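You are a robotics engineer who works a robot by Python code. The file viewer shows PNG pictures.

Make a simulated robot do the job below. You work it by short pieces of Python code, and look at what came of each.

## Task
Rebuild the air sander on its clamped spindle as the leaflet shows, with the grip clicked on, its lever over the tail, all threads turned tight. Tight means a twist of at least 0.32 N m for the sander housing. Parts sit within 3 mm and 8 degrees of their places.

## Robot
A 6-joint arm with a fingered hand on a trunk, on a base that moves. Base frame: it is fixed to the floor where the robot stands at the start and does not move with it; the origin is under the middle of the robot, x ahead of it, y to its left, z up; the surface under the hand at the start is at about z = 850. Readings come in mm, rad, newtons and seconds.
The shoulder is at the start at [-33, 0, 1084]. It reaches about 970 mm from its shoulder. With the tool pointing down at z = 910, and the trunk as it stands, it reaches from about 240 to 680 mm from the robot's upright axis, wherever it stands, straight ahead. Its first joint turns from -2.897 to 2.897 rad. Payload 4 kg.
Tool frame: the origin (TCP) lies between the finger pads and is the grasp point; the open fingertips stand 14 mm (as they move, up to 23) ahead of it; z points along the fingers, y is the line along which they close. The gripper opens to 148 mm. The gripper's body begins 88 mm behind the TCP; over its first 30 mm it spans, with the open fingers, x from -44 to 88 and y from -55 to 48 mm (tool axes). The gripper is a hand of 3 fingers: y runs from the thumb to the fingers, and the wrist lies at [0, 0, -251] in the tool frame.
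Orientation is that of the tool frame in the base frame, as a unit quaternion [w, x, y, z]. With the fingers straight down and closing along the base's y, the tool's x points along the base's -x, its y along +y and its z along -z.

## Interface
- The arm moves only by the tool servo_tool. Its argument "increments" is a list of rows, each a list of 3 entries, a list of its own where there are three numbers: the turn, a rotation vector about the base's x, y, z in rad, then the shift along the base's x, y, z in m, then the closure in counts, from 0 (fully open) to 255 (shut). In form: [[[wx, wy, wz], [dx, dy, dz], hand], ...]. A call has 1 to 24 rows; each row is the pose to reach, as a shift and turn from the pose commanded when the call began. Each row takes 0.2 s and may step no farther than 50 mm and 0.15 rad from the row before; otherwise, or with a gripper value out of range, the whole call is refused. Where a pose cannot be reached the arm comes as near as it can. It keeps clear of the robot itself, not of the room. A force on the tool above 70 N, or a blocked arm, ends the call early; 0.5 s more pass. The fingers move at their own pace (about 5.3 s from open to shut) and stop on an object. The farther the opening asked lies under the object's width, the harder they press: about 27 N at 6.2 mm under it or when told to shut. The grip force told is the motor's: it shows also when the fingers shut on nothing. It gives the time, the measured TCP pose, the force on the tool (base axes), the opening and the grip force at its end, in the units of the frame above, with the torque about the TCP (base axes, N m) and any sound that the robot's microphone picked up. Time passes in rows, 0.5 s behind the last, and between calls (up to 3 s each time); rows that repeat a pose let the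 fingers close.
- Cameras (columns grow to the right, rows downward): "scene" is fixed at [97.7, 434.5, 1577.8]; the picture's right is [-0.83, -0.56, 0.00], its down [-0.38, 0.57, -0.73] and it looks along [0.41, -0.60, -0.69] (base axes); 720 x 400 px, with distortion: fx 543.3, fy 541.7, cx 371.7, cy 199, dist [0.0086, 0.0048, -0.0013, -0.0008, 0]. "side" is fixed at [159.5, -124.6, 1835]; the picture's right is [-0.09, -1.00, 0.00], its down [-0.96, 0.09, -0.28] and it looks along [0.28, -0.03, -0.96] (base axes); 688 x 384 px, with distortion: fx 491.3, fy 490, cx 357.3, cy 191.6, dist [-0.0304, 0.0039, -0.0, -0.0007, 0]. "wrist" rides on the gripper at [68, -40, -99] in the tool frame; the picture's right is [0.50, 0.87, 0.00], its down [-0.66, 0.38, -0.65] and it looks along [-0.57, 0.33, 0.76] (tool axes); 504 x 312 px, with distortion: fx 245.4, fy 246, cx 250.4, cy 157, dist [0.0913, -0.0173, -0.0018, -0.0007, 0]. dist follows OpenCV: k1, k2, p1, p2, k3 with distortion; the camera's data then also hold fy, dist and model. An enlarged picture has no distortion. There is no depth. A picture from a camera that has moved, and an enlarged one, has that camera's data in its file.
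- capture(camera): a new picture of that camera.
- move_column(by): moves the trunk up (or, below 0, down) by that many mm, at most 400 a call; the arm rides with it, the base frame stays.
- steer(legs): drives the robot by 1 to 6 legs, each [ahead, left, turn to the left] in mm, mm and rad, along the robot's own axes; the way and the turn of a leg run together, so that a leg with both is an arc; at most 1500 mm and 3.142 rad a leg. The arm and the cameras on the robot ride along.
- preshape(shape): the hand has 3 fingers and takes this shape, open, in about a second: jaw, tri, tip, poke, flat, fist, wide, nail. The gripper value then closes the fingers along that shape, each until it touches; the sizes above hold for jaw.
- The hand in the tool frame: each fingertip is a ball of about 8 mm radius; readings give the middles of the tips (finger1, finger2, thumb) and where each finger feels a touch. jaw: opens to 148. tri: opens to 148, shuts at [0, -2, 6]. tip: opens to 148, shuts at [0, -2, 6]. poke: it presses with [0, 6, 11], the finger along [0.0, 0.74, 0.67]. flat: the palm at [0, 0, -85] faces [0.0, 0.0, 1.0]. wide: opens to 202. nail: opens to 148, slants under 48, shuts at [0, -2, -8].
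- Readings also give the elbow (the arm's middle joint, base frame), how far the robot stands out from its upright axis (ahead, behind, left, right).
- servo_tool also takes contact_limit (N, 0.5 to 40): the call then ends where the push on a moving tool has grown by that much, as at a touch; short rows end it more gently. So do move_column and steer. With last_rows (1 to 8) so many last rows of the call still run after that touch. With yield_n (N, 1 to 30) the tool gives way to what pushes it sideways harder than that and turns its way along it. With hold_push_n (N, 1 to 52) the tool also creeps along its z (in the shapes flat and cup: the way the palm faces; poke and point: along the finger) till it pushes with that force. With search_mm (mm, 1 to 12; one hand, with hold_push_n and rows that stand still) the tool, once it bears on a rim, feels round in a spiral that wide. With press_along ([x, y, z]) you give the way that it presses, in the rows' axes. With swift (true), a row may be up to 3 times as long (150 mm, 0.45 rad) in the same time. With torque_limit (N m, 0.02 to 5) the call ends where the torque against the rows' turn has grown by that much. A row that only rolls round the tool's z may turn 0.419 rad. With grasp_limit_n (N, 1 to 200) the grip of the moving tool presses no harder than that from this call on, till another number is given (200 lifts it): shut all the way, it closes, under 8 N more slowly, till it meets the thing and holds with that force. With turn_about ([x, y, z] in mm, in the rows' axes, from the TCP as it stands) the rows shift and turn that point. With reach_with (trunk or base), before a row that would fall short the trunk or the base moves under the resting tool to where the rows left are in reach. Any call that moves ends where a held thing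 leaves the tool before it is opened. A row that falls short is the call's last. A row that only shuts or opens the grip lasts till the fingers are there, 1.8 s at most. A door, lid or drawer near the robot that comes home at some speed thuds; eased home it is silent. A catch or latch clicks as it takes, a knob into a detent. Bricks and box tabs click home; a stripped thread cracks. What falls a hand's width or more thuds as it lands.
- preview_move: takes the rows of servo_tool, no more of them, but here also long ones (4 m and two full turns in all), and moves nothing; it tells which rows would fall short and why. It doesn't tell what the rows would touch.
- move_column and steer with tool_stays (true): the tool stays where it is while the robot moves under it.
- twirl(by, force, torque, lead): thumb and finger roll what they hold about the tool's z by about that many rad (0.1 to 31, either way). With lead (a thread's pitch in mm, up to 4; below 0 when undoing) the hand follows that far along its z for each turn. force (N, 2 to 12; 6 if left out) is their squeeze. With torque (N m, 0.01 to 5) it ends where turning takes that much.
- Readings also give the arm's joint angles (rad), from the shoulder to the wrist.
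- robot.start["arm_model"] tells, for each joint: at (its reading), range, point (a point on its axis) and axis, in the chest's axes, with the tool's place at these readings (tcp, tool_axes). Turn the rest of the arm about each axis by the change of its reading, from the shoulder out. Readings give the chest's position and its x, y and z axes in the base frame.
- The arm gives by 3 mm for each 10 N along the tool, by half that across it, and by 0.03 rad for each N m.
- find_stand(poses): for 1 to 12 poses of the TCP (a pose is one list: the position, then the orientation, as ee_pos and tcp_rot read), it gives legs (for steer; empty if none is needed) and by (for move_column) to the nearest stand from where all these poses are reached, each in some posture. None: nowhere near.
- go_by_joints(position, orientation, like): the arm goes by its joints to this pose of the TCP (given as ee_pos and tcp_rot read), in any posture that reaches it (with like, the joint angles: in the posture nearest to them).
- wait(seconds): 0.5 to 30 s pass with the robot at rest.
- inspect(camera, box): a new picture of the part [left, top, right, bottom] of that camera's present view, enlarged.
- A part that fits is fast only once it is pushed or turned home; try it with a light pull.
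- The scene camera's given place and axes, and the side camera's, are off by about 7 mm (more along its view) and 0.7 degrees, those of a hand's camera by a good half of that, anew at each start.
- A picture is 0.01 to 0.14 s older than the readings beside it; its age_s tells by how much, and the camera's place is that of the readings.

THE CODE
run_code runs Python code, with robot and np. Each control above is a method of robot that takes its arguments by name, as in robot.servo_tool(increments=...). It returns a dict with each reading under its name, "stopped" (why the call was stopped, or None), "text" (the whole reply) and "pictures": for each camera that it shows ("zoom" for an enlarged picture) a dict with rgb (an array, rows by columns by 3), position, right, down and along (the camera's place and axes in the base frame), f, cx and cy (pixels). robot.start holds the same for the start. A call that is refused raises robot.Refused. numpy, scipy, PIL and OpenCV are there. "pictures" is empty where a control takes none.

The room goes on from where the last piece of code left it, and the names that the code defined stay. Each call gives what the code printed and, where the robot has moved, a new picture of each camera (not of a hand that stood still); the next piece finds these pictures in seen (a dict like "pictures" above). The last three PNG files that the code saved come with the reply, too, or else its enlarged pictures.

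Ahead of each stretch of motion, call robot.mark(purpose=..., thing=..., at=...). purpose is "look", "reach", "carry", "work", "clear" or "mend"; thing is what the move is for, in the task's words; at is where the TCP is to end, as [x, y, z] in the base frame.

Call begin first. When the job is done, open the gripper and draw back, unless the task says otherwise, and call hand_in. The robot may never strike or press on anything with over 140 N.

Request:
begin()

```text
The code runs in /workdir/runs/start0.
time: 0.0
ee_pos: [421.2, 91.9, 1147.2]
tcp_rot: [0.0, 0.0, 1.0, 0.0]
force: [0.1, 0.2, -0.3]
wrist_torque: [0.03, -0.01, 0.01]
grip_width: 147.9
finger_force: 0.2
shape: jaw
fingertips: [[70.2, 40.8, 5.2], [-70.3, 40.9, 5.7], [-0.2, -82.1, 5.9]]
joint angles: [-0.227, 0.061, 0.0, 1.583, -0.038, 1.337, -1.337]
elbow: [84.5, 11.8, 1439.6]
trunk travel left (down, up): [-236.0, 80.0]
robot x, y, heading: [-3.1, -2.0, 0.002]
stands out: [504.0, 298.0, 361.0, 260.0]
chest position: [-63.2, -0.2, 1088.5]
chest axes: [[0.9867, 0.0, -0.1627], [0.0, 1.0, 0.0], [0.1627, 0.0, 0.9867]]
at 0 s; pictures: scene, wrist, side
```

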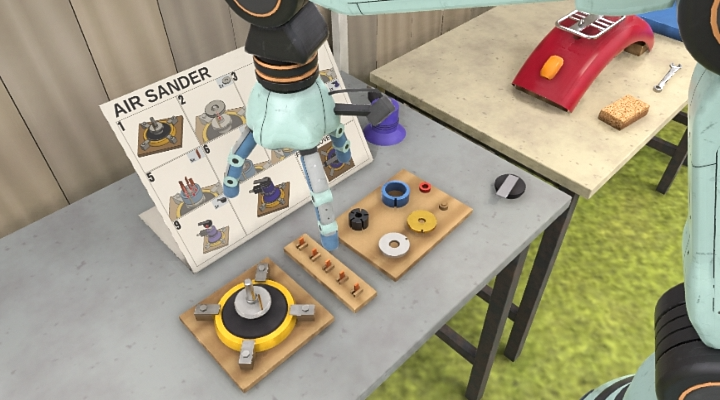

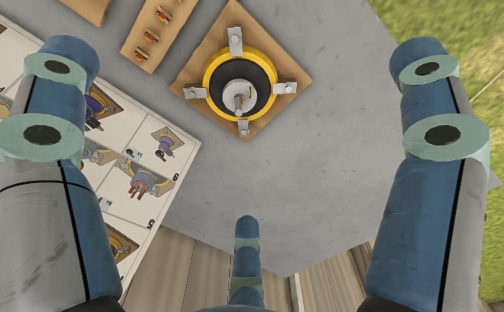

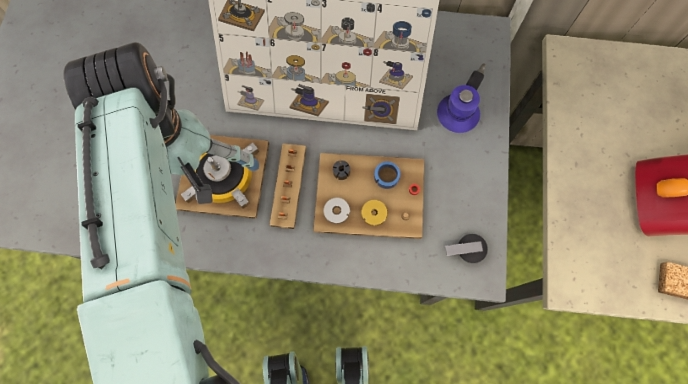

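```python
from PIL import Image
import cv2
print(robot.start.keys())
print(robot.start["arm_model"])
def zoom(cam, box, name):
    r = robot.inspect(camera=cam, box=box)
    p = r['pictures']['zoom']
    Image.fromarray(p['rgb']).save(name)
    return p
p=zoom('side',[205,0,445,135],'a.png')
print({k:v for k,v in p.items() if k!='rgb'}, p['rgb'].shape)
p=zoom('scene',[95,40,380,275],'b.png')
print(p['rgb'].shape)
p=zoom('side',[260,130,440,250],'c.png')
```

```text
dict_keys(['stopped', 'text', 'time', 'ee_pos', 'tcp_rot', 'force', 'wrist_torque', 'grip_width', 'finger_force', 'shape', 'fingertips', 'joint angles', 'elbow', 'trunk travel left (down, up)', 'robot x, y, heading', 'stands out', 'chest position', 'chest axes', 'pictures', 'arm_model'])
{'at': [-0.22759, 0.06126, 0.0, 1.58371, -0.03787, 1.3371, -1.33745], 'range': [[-2.86234, 2.86234], [-1.46608, 2.05949], [0.0, 0.0], [0.03491, 2.56563], [-2.86234, 2.86234], [-2.00713, 2.00713], [-3.00197, 3.00197]], 'point': [[30.0, 0.0, -167.5], [30.0, 0.0, 0.0], [36.7, 1.6, 112.1], [89.3, 13.7, 371.4], [199.5, 39.3, 401.1], [427.8, 92.1, 383.6], [439.2, 92.1, 314.6]], 'axis': [[0.0, 0.0, -1.0], [-0.2256, 0.9742, 0.0], [0.0, 0.0, 0.0], [-0.2256, 0.9742, 0.0], [0.9715, 0.225, -0.0742], [-0.2282, 0.9729, -0.0377], [0.163, 0.0, -0.9866]], 'slides': [False, False, False, False, False, False, False], 'tcp': [468.7, 92.1, 136.3], 'tool_axes': [[-0.9866, 0.0, -0.163], [0.0, 1.0, 0.0], [0.163, 0.0, -0.9866]]}
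{'position': array([ 159.5, -124.6, 1835. ]), 'right': array([-0.0919, -0.9958,  0.    ]), 'down': array([-0.9562,  0.0882, -0.2792]), 'along': array([ 0.278 , -0.0257, -0.9602]), 'f': 1374.2, 'cx': 434.8, 'cy': 541.1, 'age_s': 0.073} (382, 688, 3)
(399, 720, 3)
at 0 s; pictures: a.png, b.png, c.png
```

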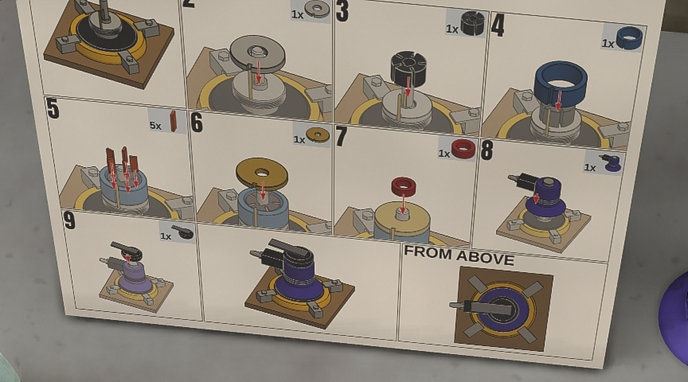

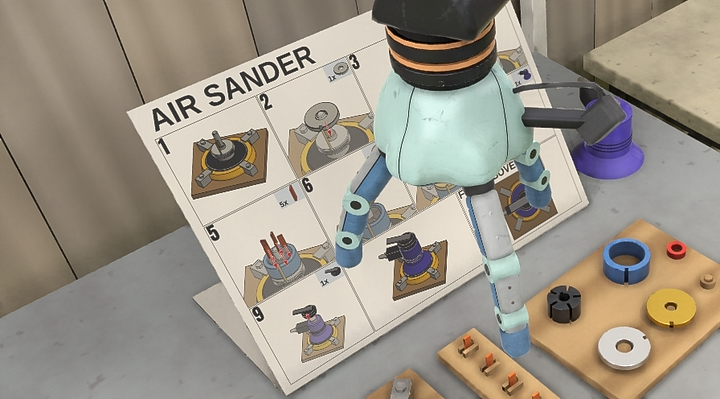

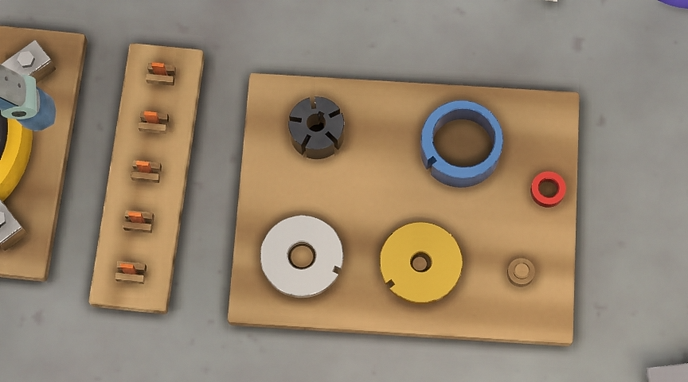

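```python
def zoom(cam, box, name=None, up=1):
    r = robot.inspect(camera=cam, box=box)
    p = r['pictures']['zoom']
    if name:
        im=Image.fromarray(p['rgb'])
        if up!=1: im=im.resize((int(im.width*up),int(im.height*up)),Image.LANCZOS)
        im.save(name)
    return p
zoom('side',[265,-5,380,55],'a.png',2)
zoom('side',[335,0,445,60],'b.png',2)
zoom('side',[215,30,330,95],'c.png',2)
```

```text
Traceback (most recent call last):
  File "code2", line 10, in <module>
    zoom('side',[265,-5,380,55],'a.png',2)
    ~~~~^^^^^^^^^^^^^^^^^^^^^^^^^^^^^^^^^^
  File "code2", line 3, in zoom
    r = robot.inspect(camera=cam, box=box)
Refused: -5 is not a number from 0 to 384
at 0 s; pictures: none, as the robot has not moved
```

```python
zoom('side',[220,65,335,130],'a.png',2)
zoom('side',[320,55,435,130],'b.png',2)
zoom('scene',[195,265,315,345],'c.png',2)
```

```text
at 0 s; pictures: a.png, b.png, c.png
```

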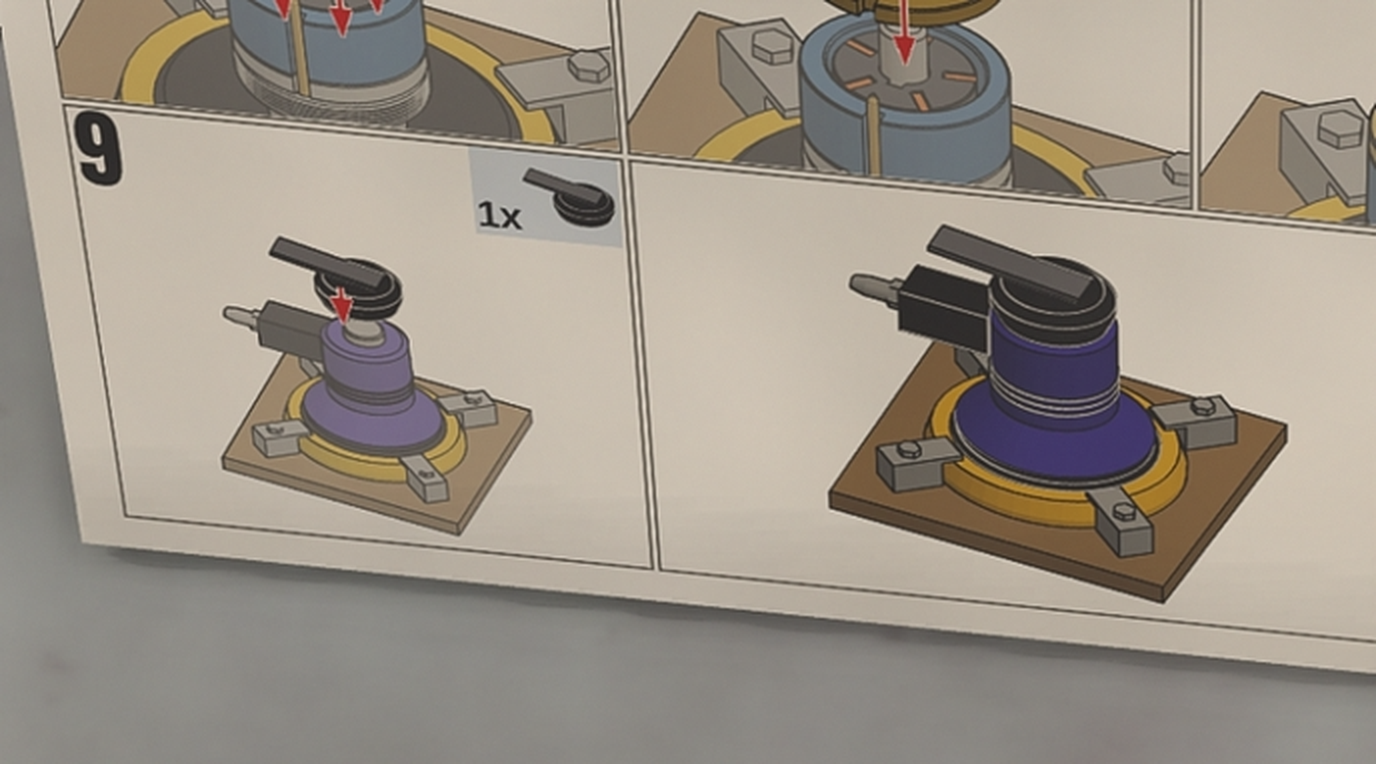

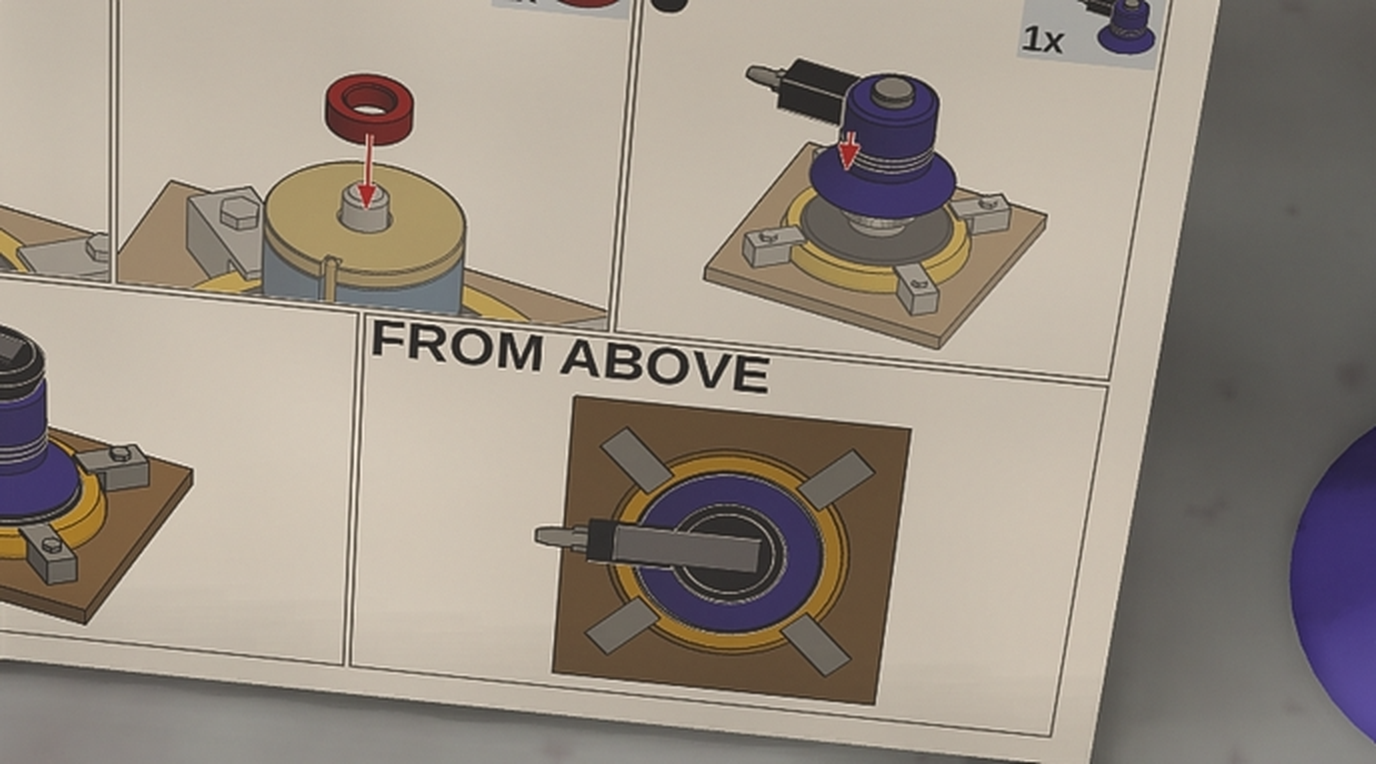

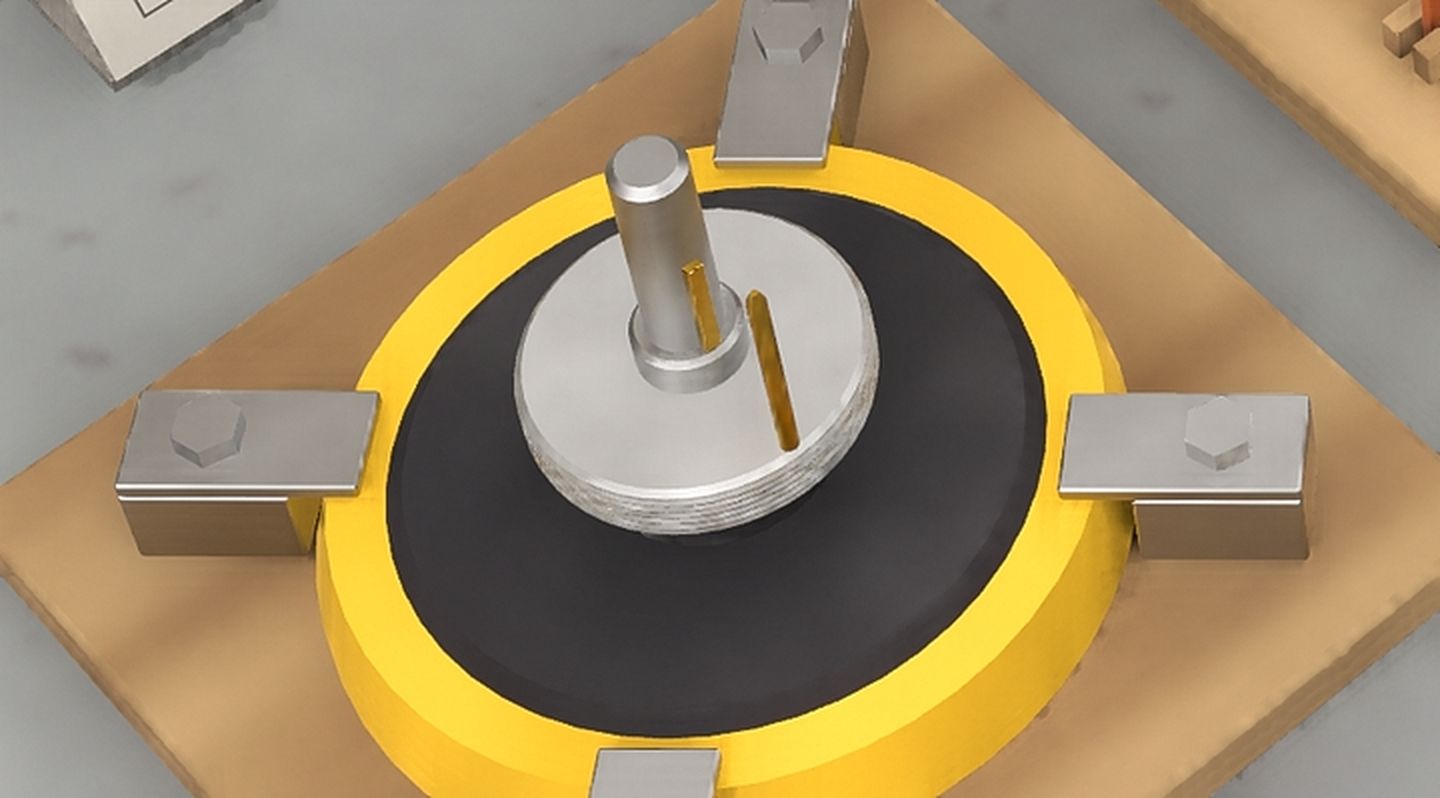

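```python
zoom('side',[265,0,380,55],'a.png',2)
zoom('side',[335,0,445,60],'b.png',2)
zoom('side',[215,28,330,92],'c.png',2)
```

```text
at 0 s; pictures: a.png, b.png, c.png
```

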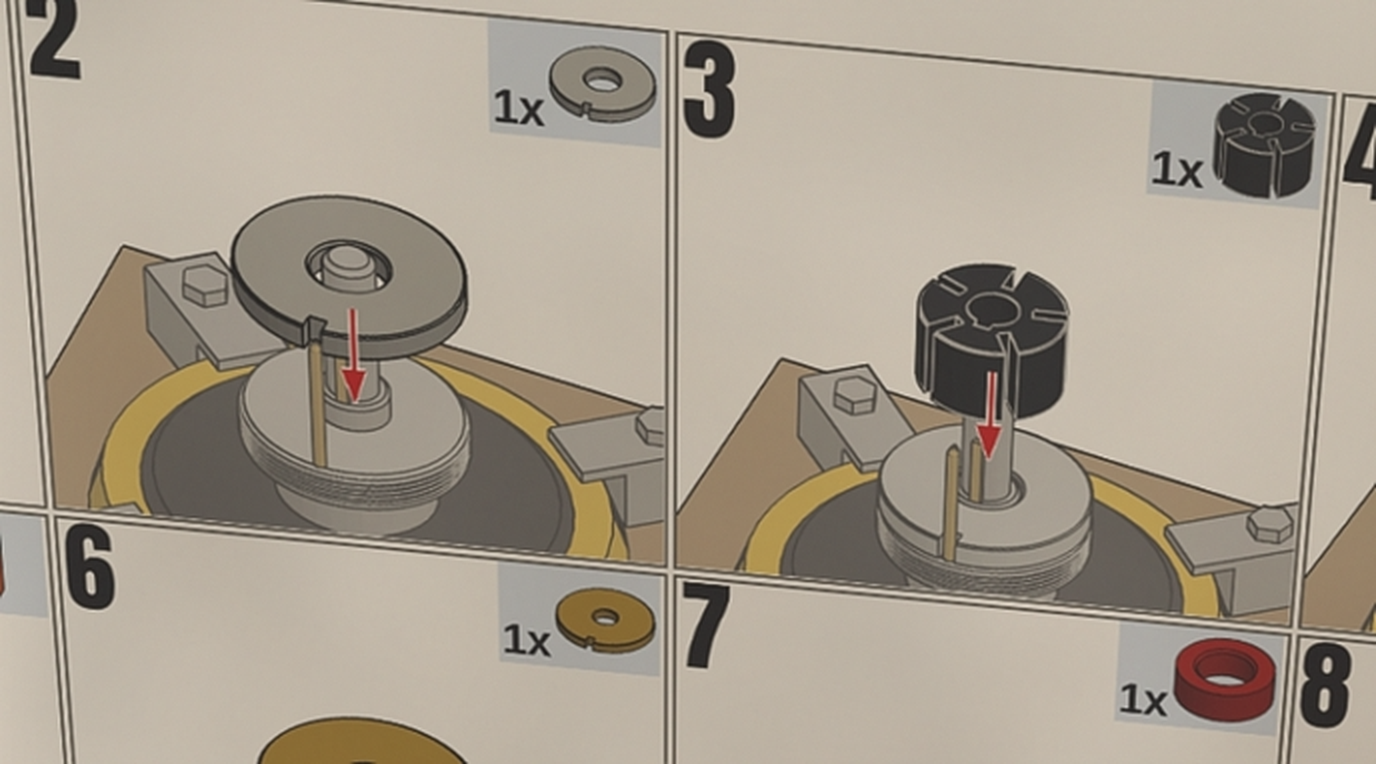

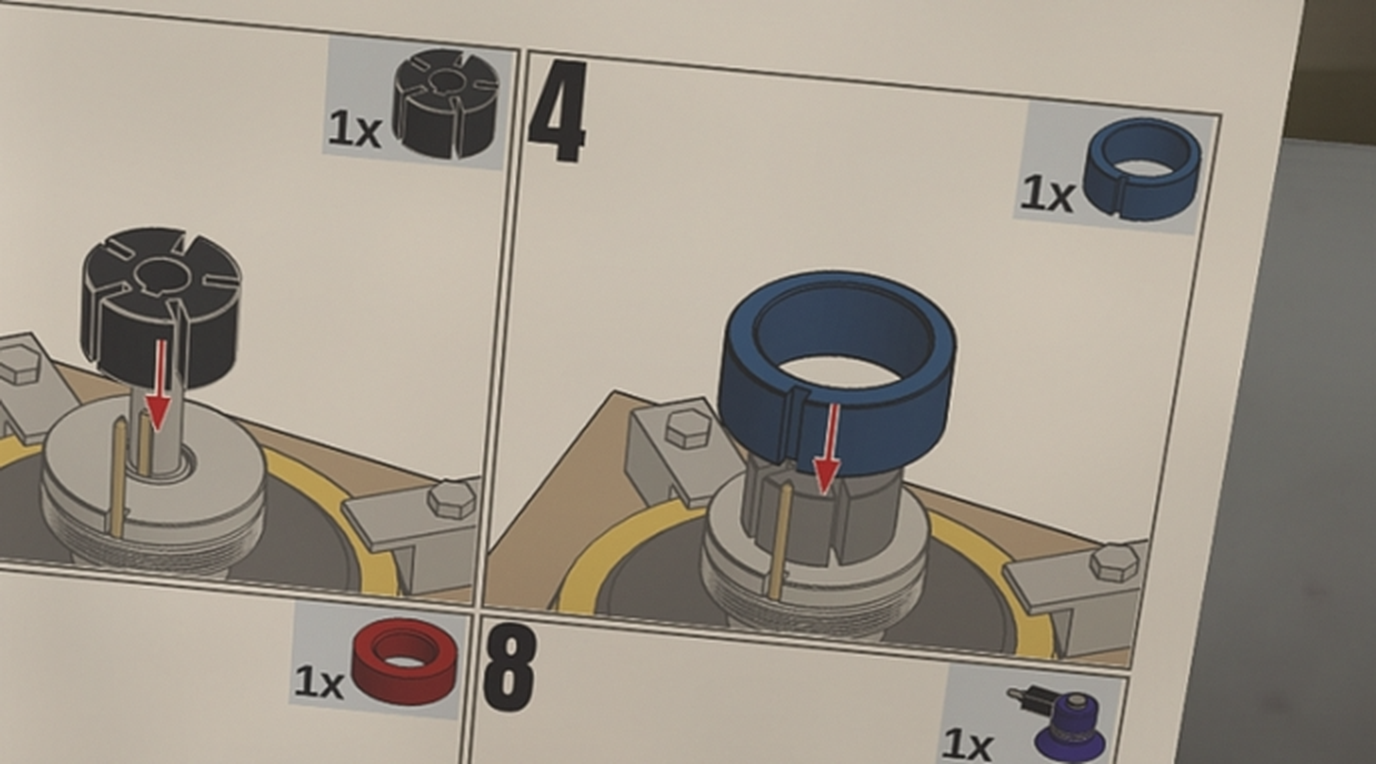

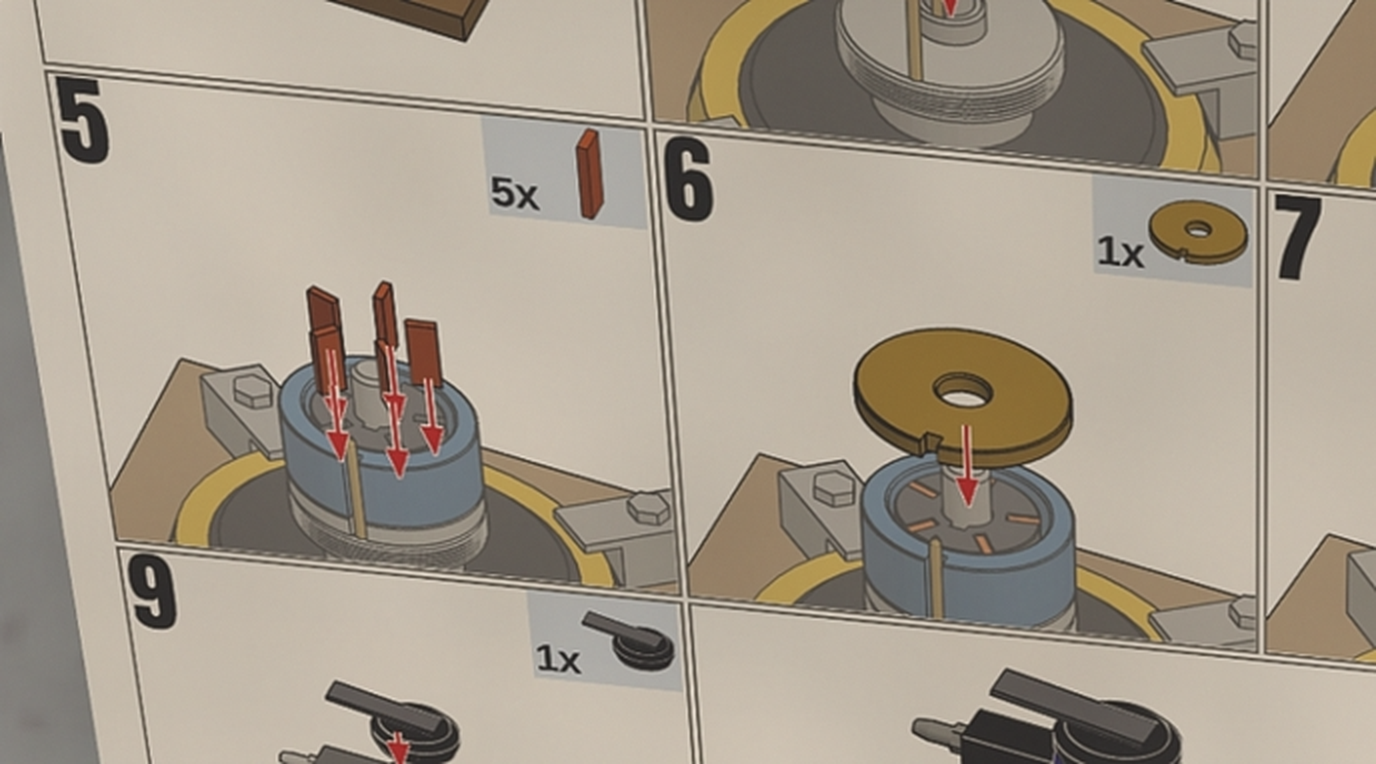

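```python
zoom('scene',[335,175,455,265],'a.png',2)
zoom('scene',[275,228,385,312],'b.png',2)
zoom('side',[315,155,428,235],'c.png',2)
```

```text
at 0 s; pictures: a.png, b.png, c.png
```

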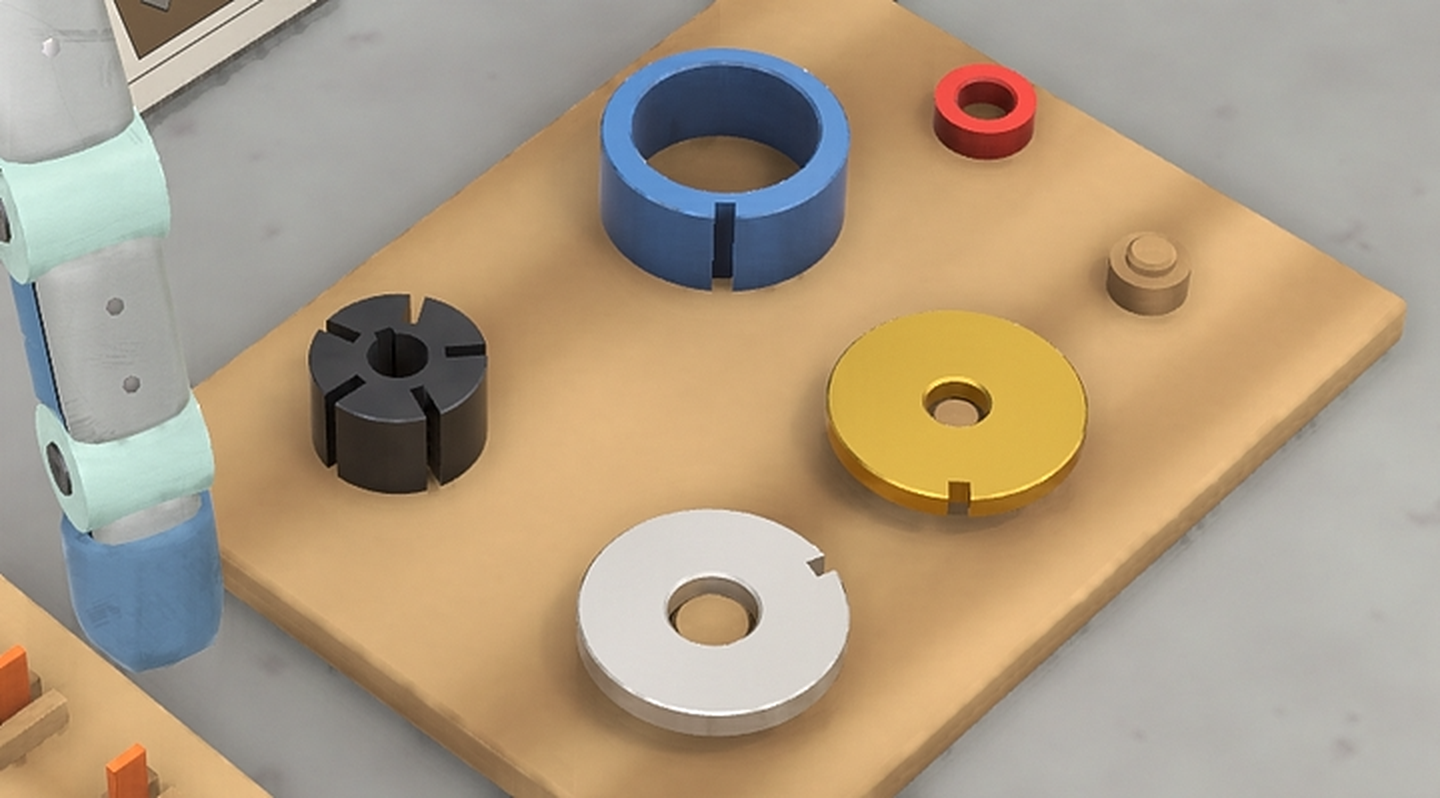

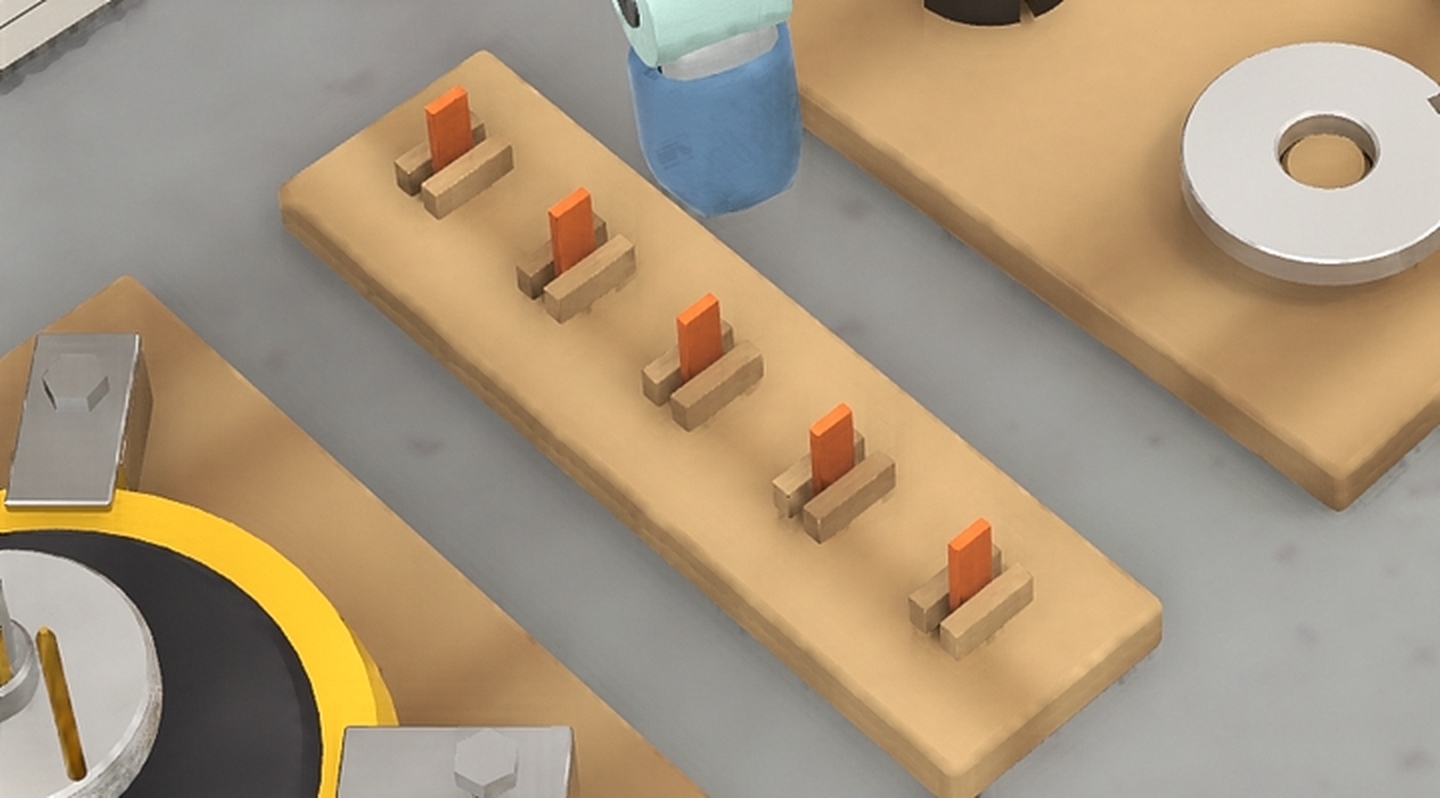

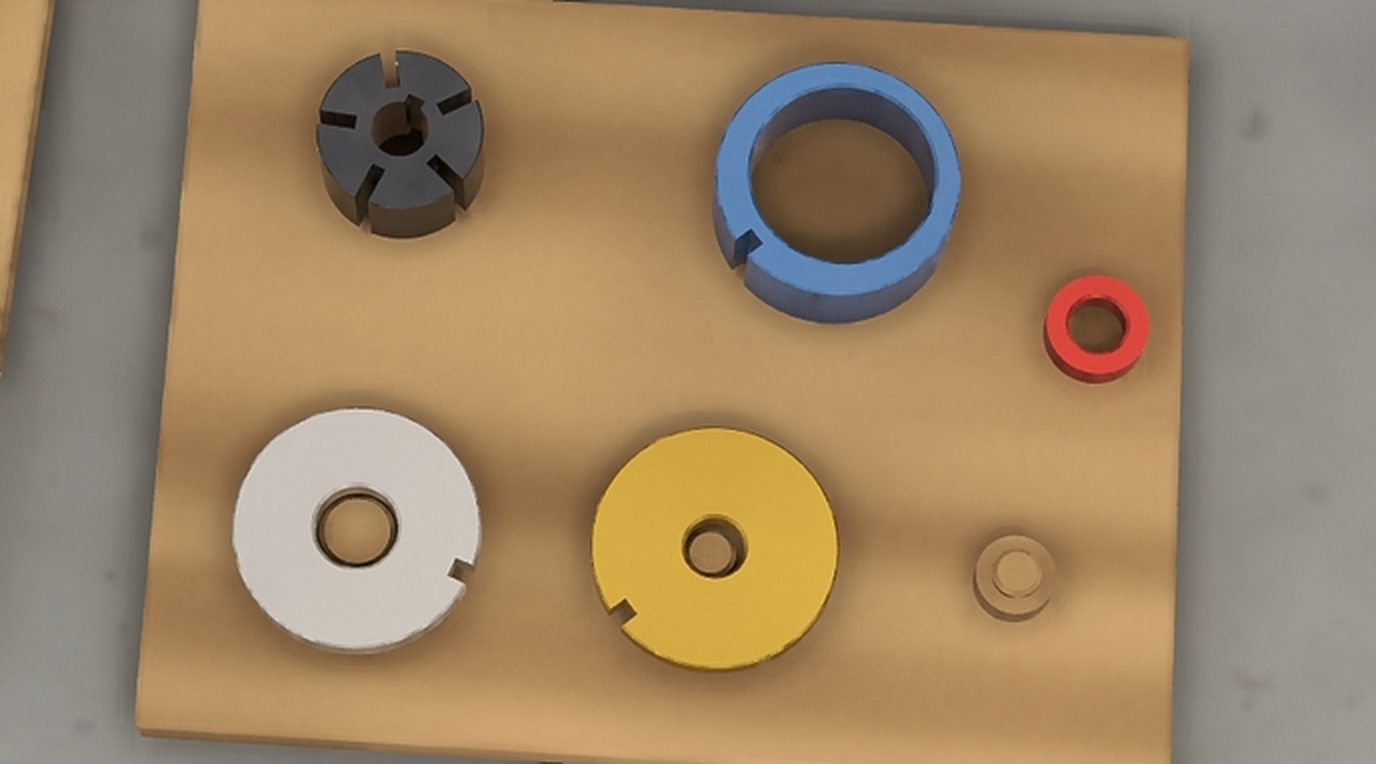

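```python
zoom('side',[410,55,520,140],'a.png',2)
zoom('side',[430,222,510,275],'b.png',2)
zoom('scene',[475,162,545,208],'c.png',2)
```

```text
at 0 s; pictures: a.png, b.png, c.png
```

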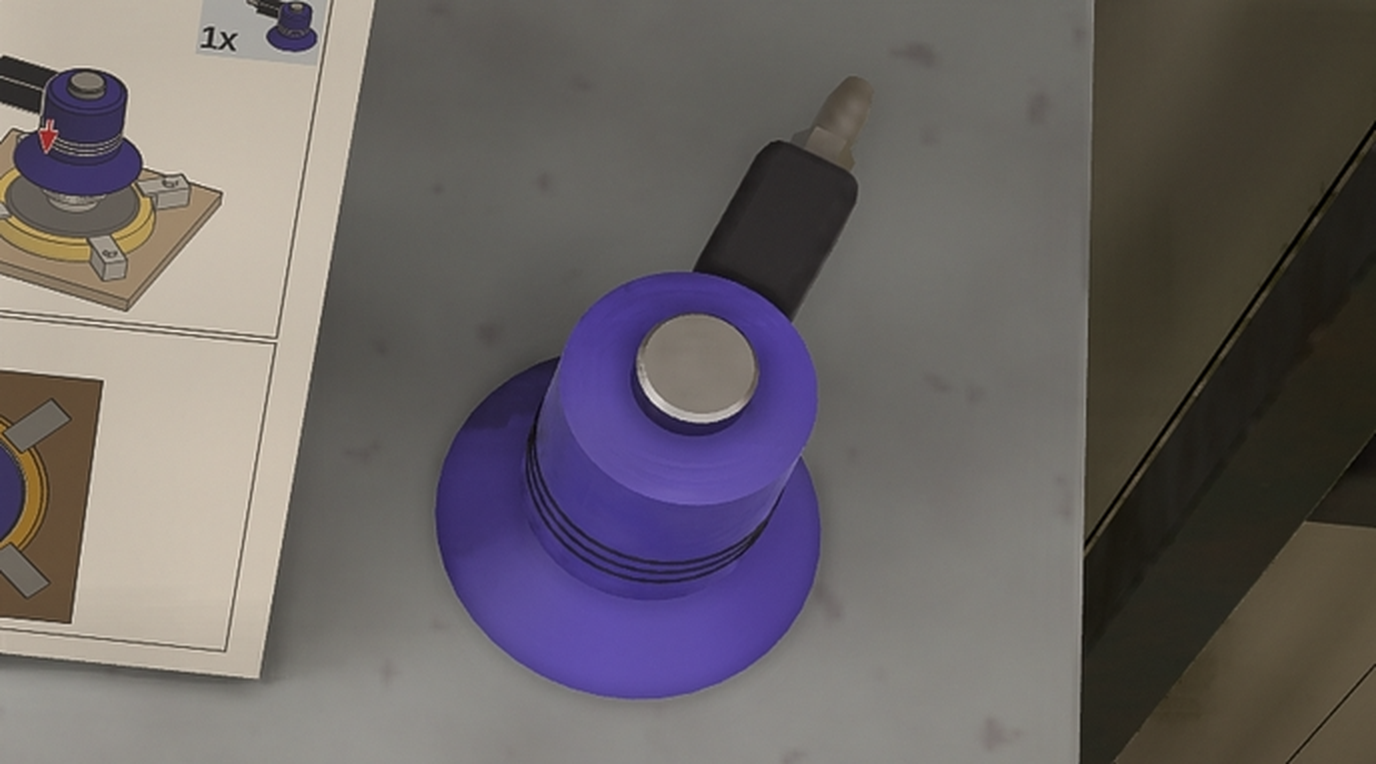

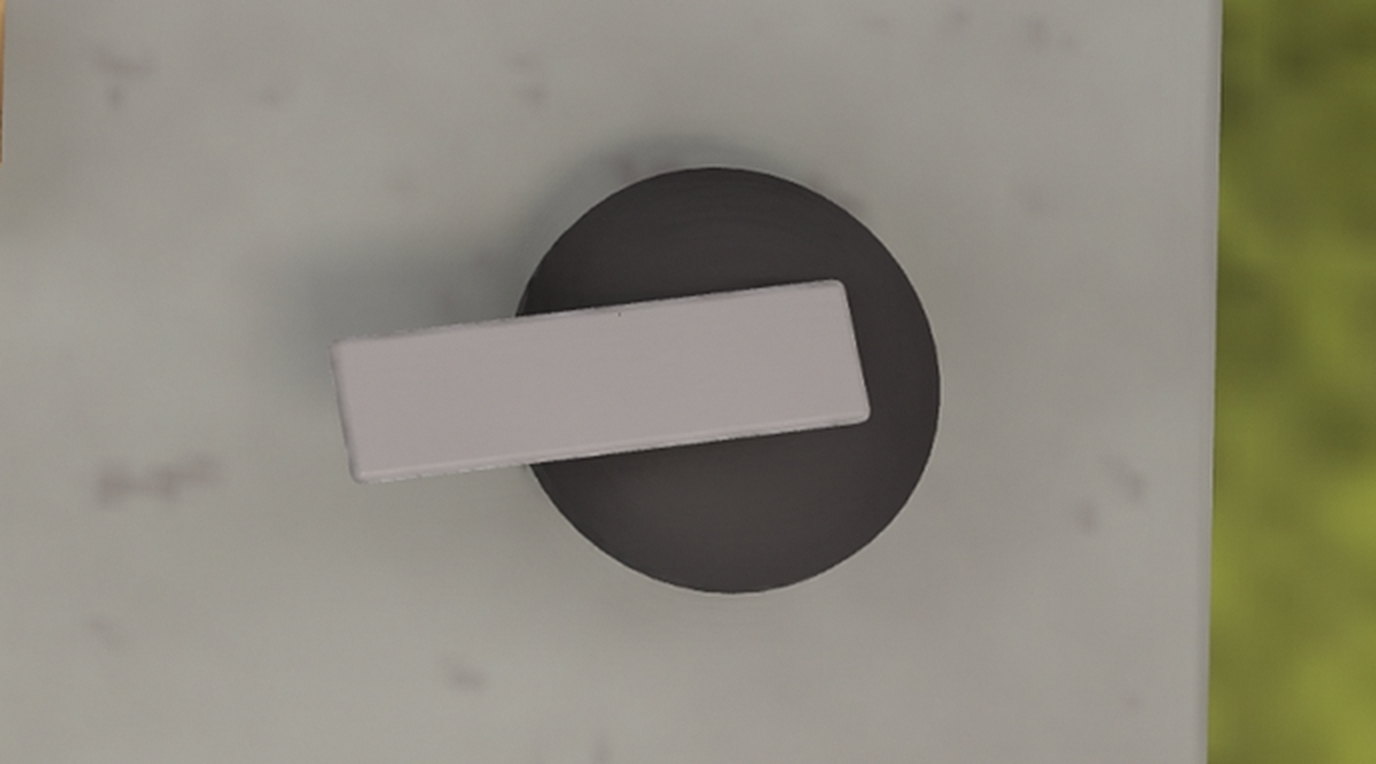

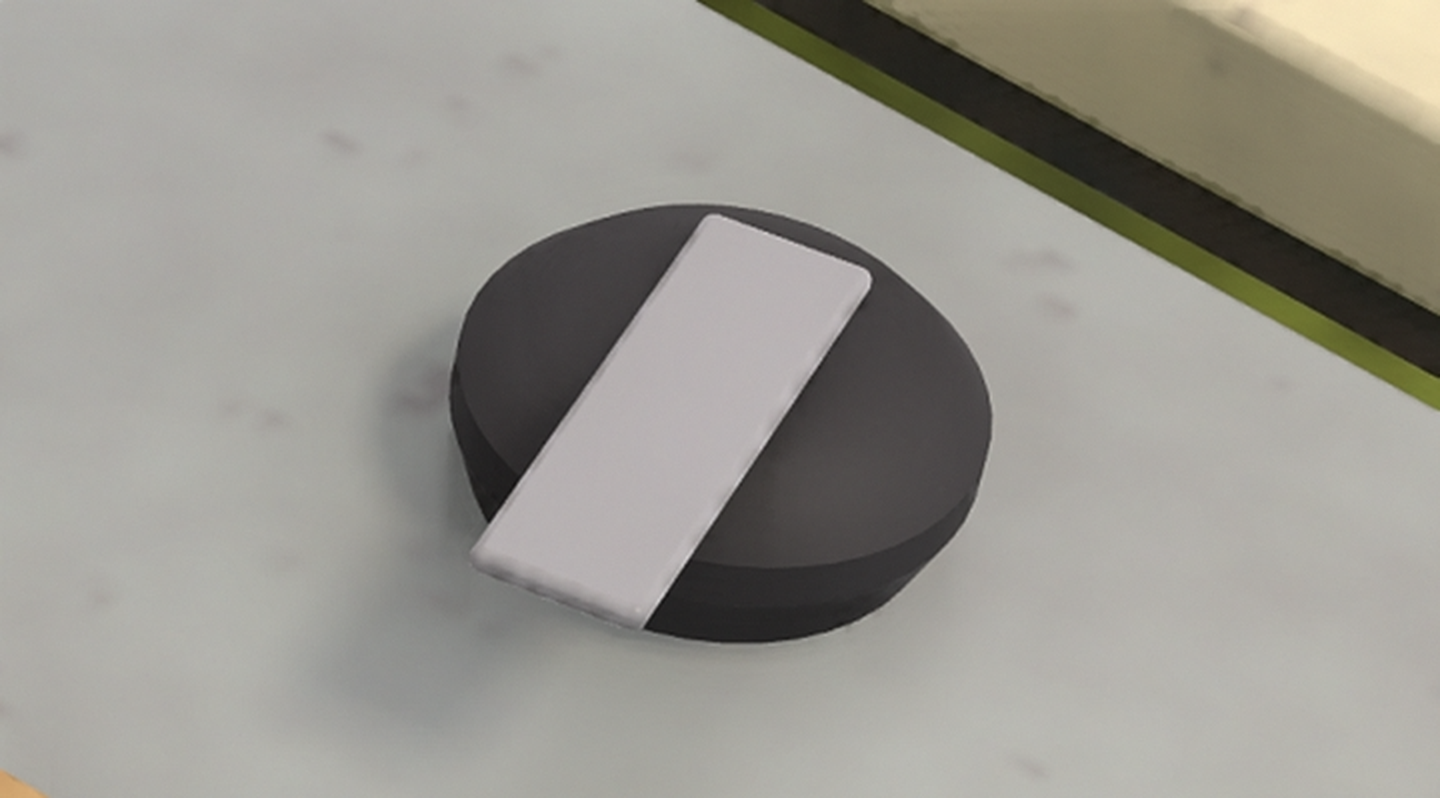

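```python
zoom('side',[170,130,280,222],'a.png',2)
zoom('wrist',[195,55,285,125],'b.png',2)
zoom('scene',[340,80,430,155],'c.png',2)
```

```text
at 0 s; pictures: a.png, b.png, c.png
```

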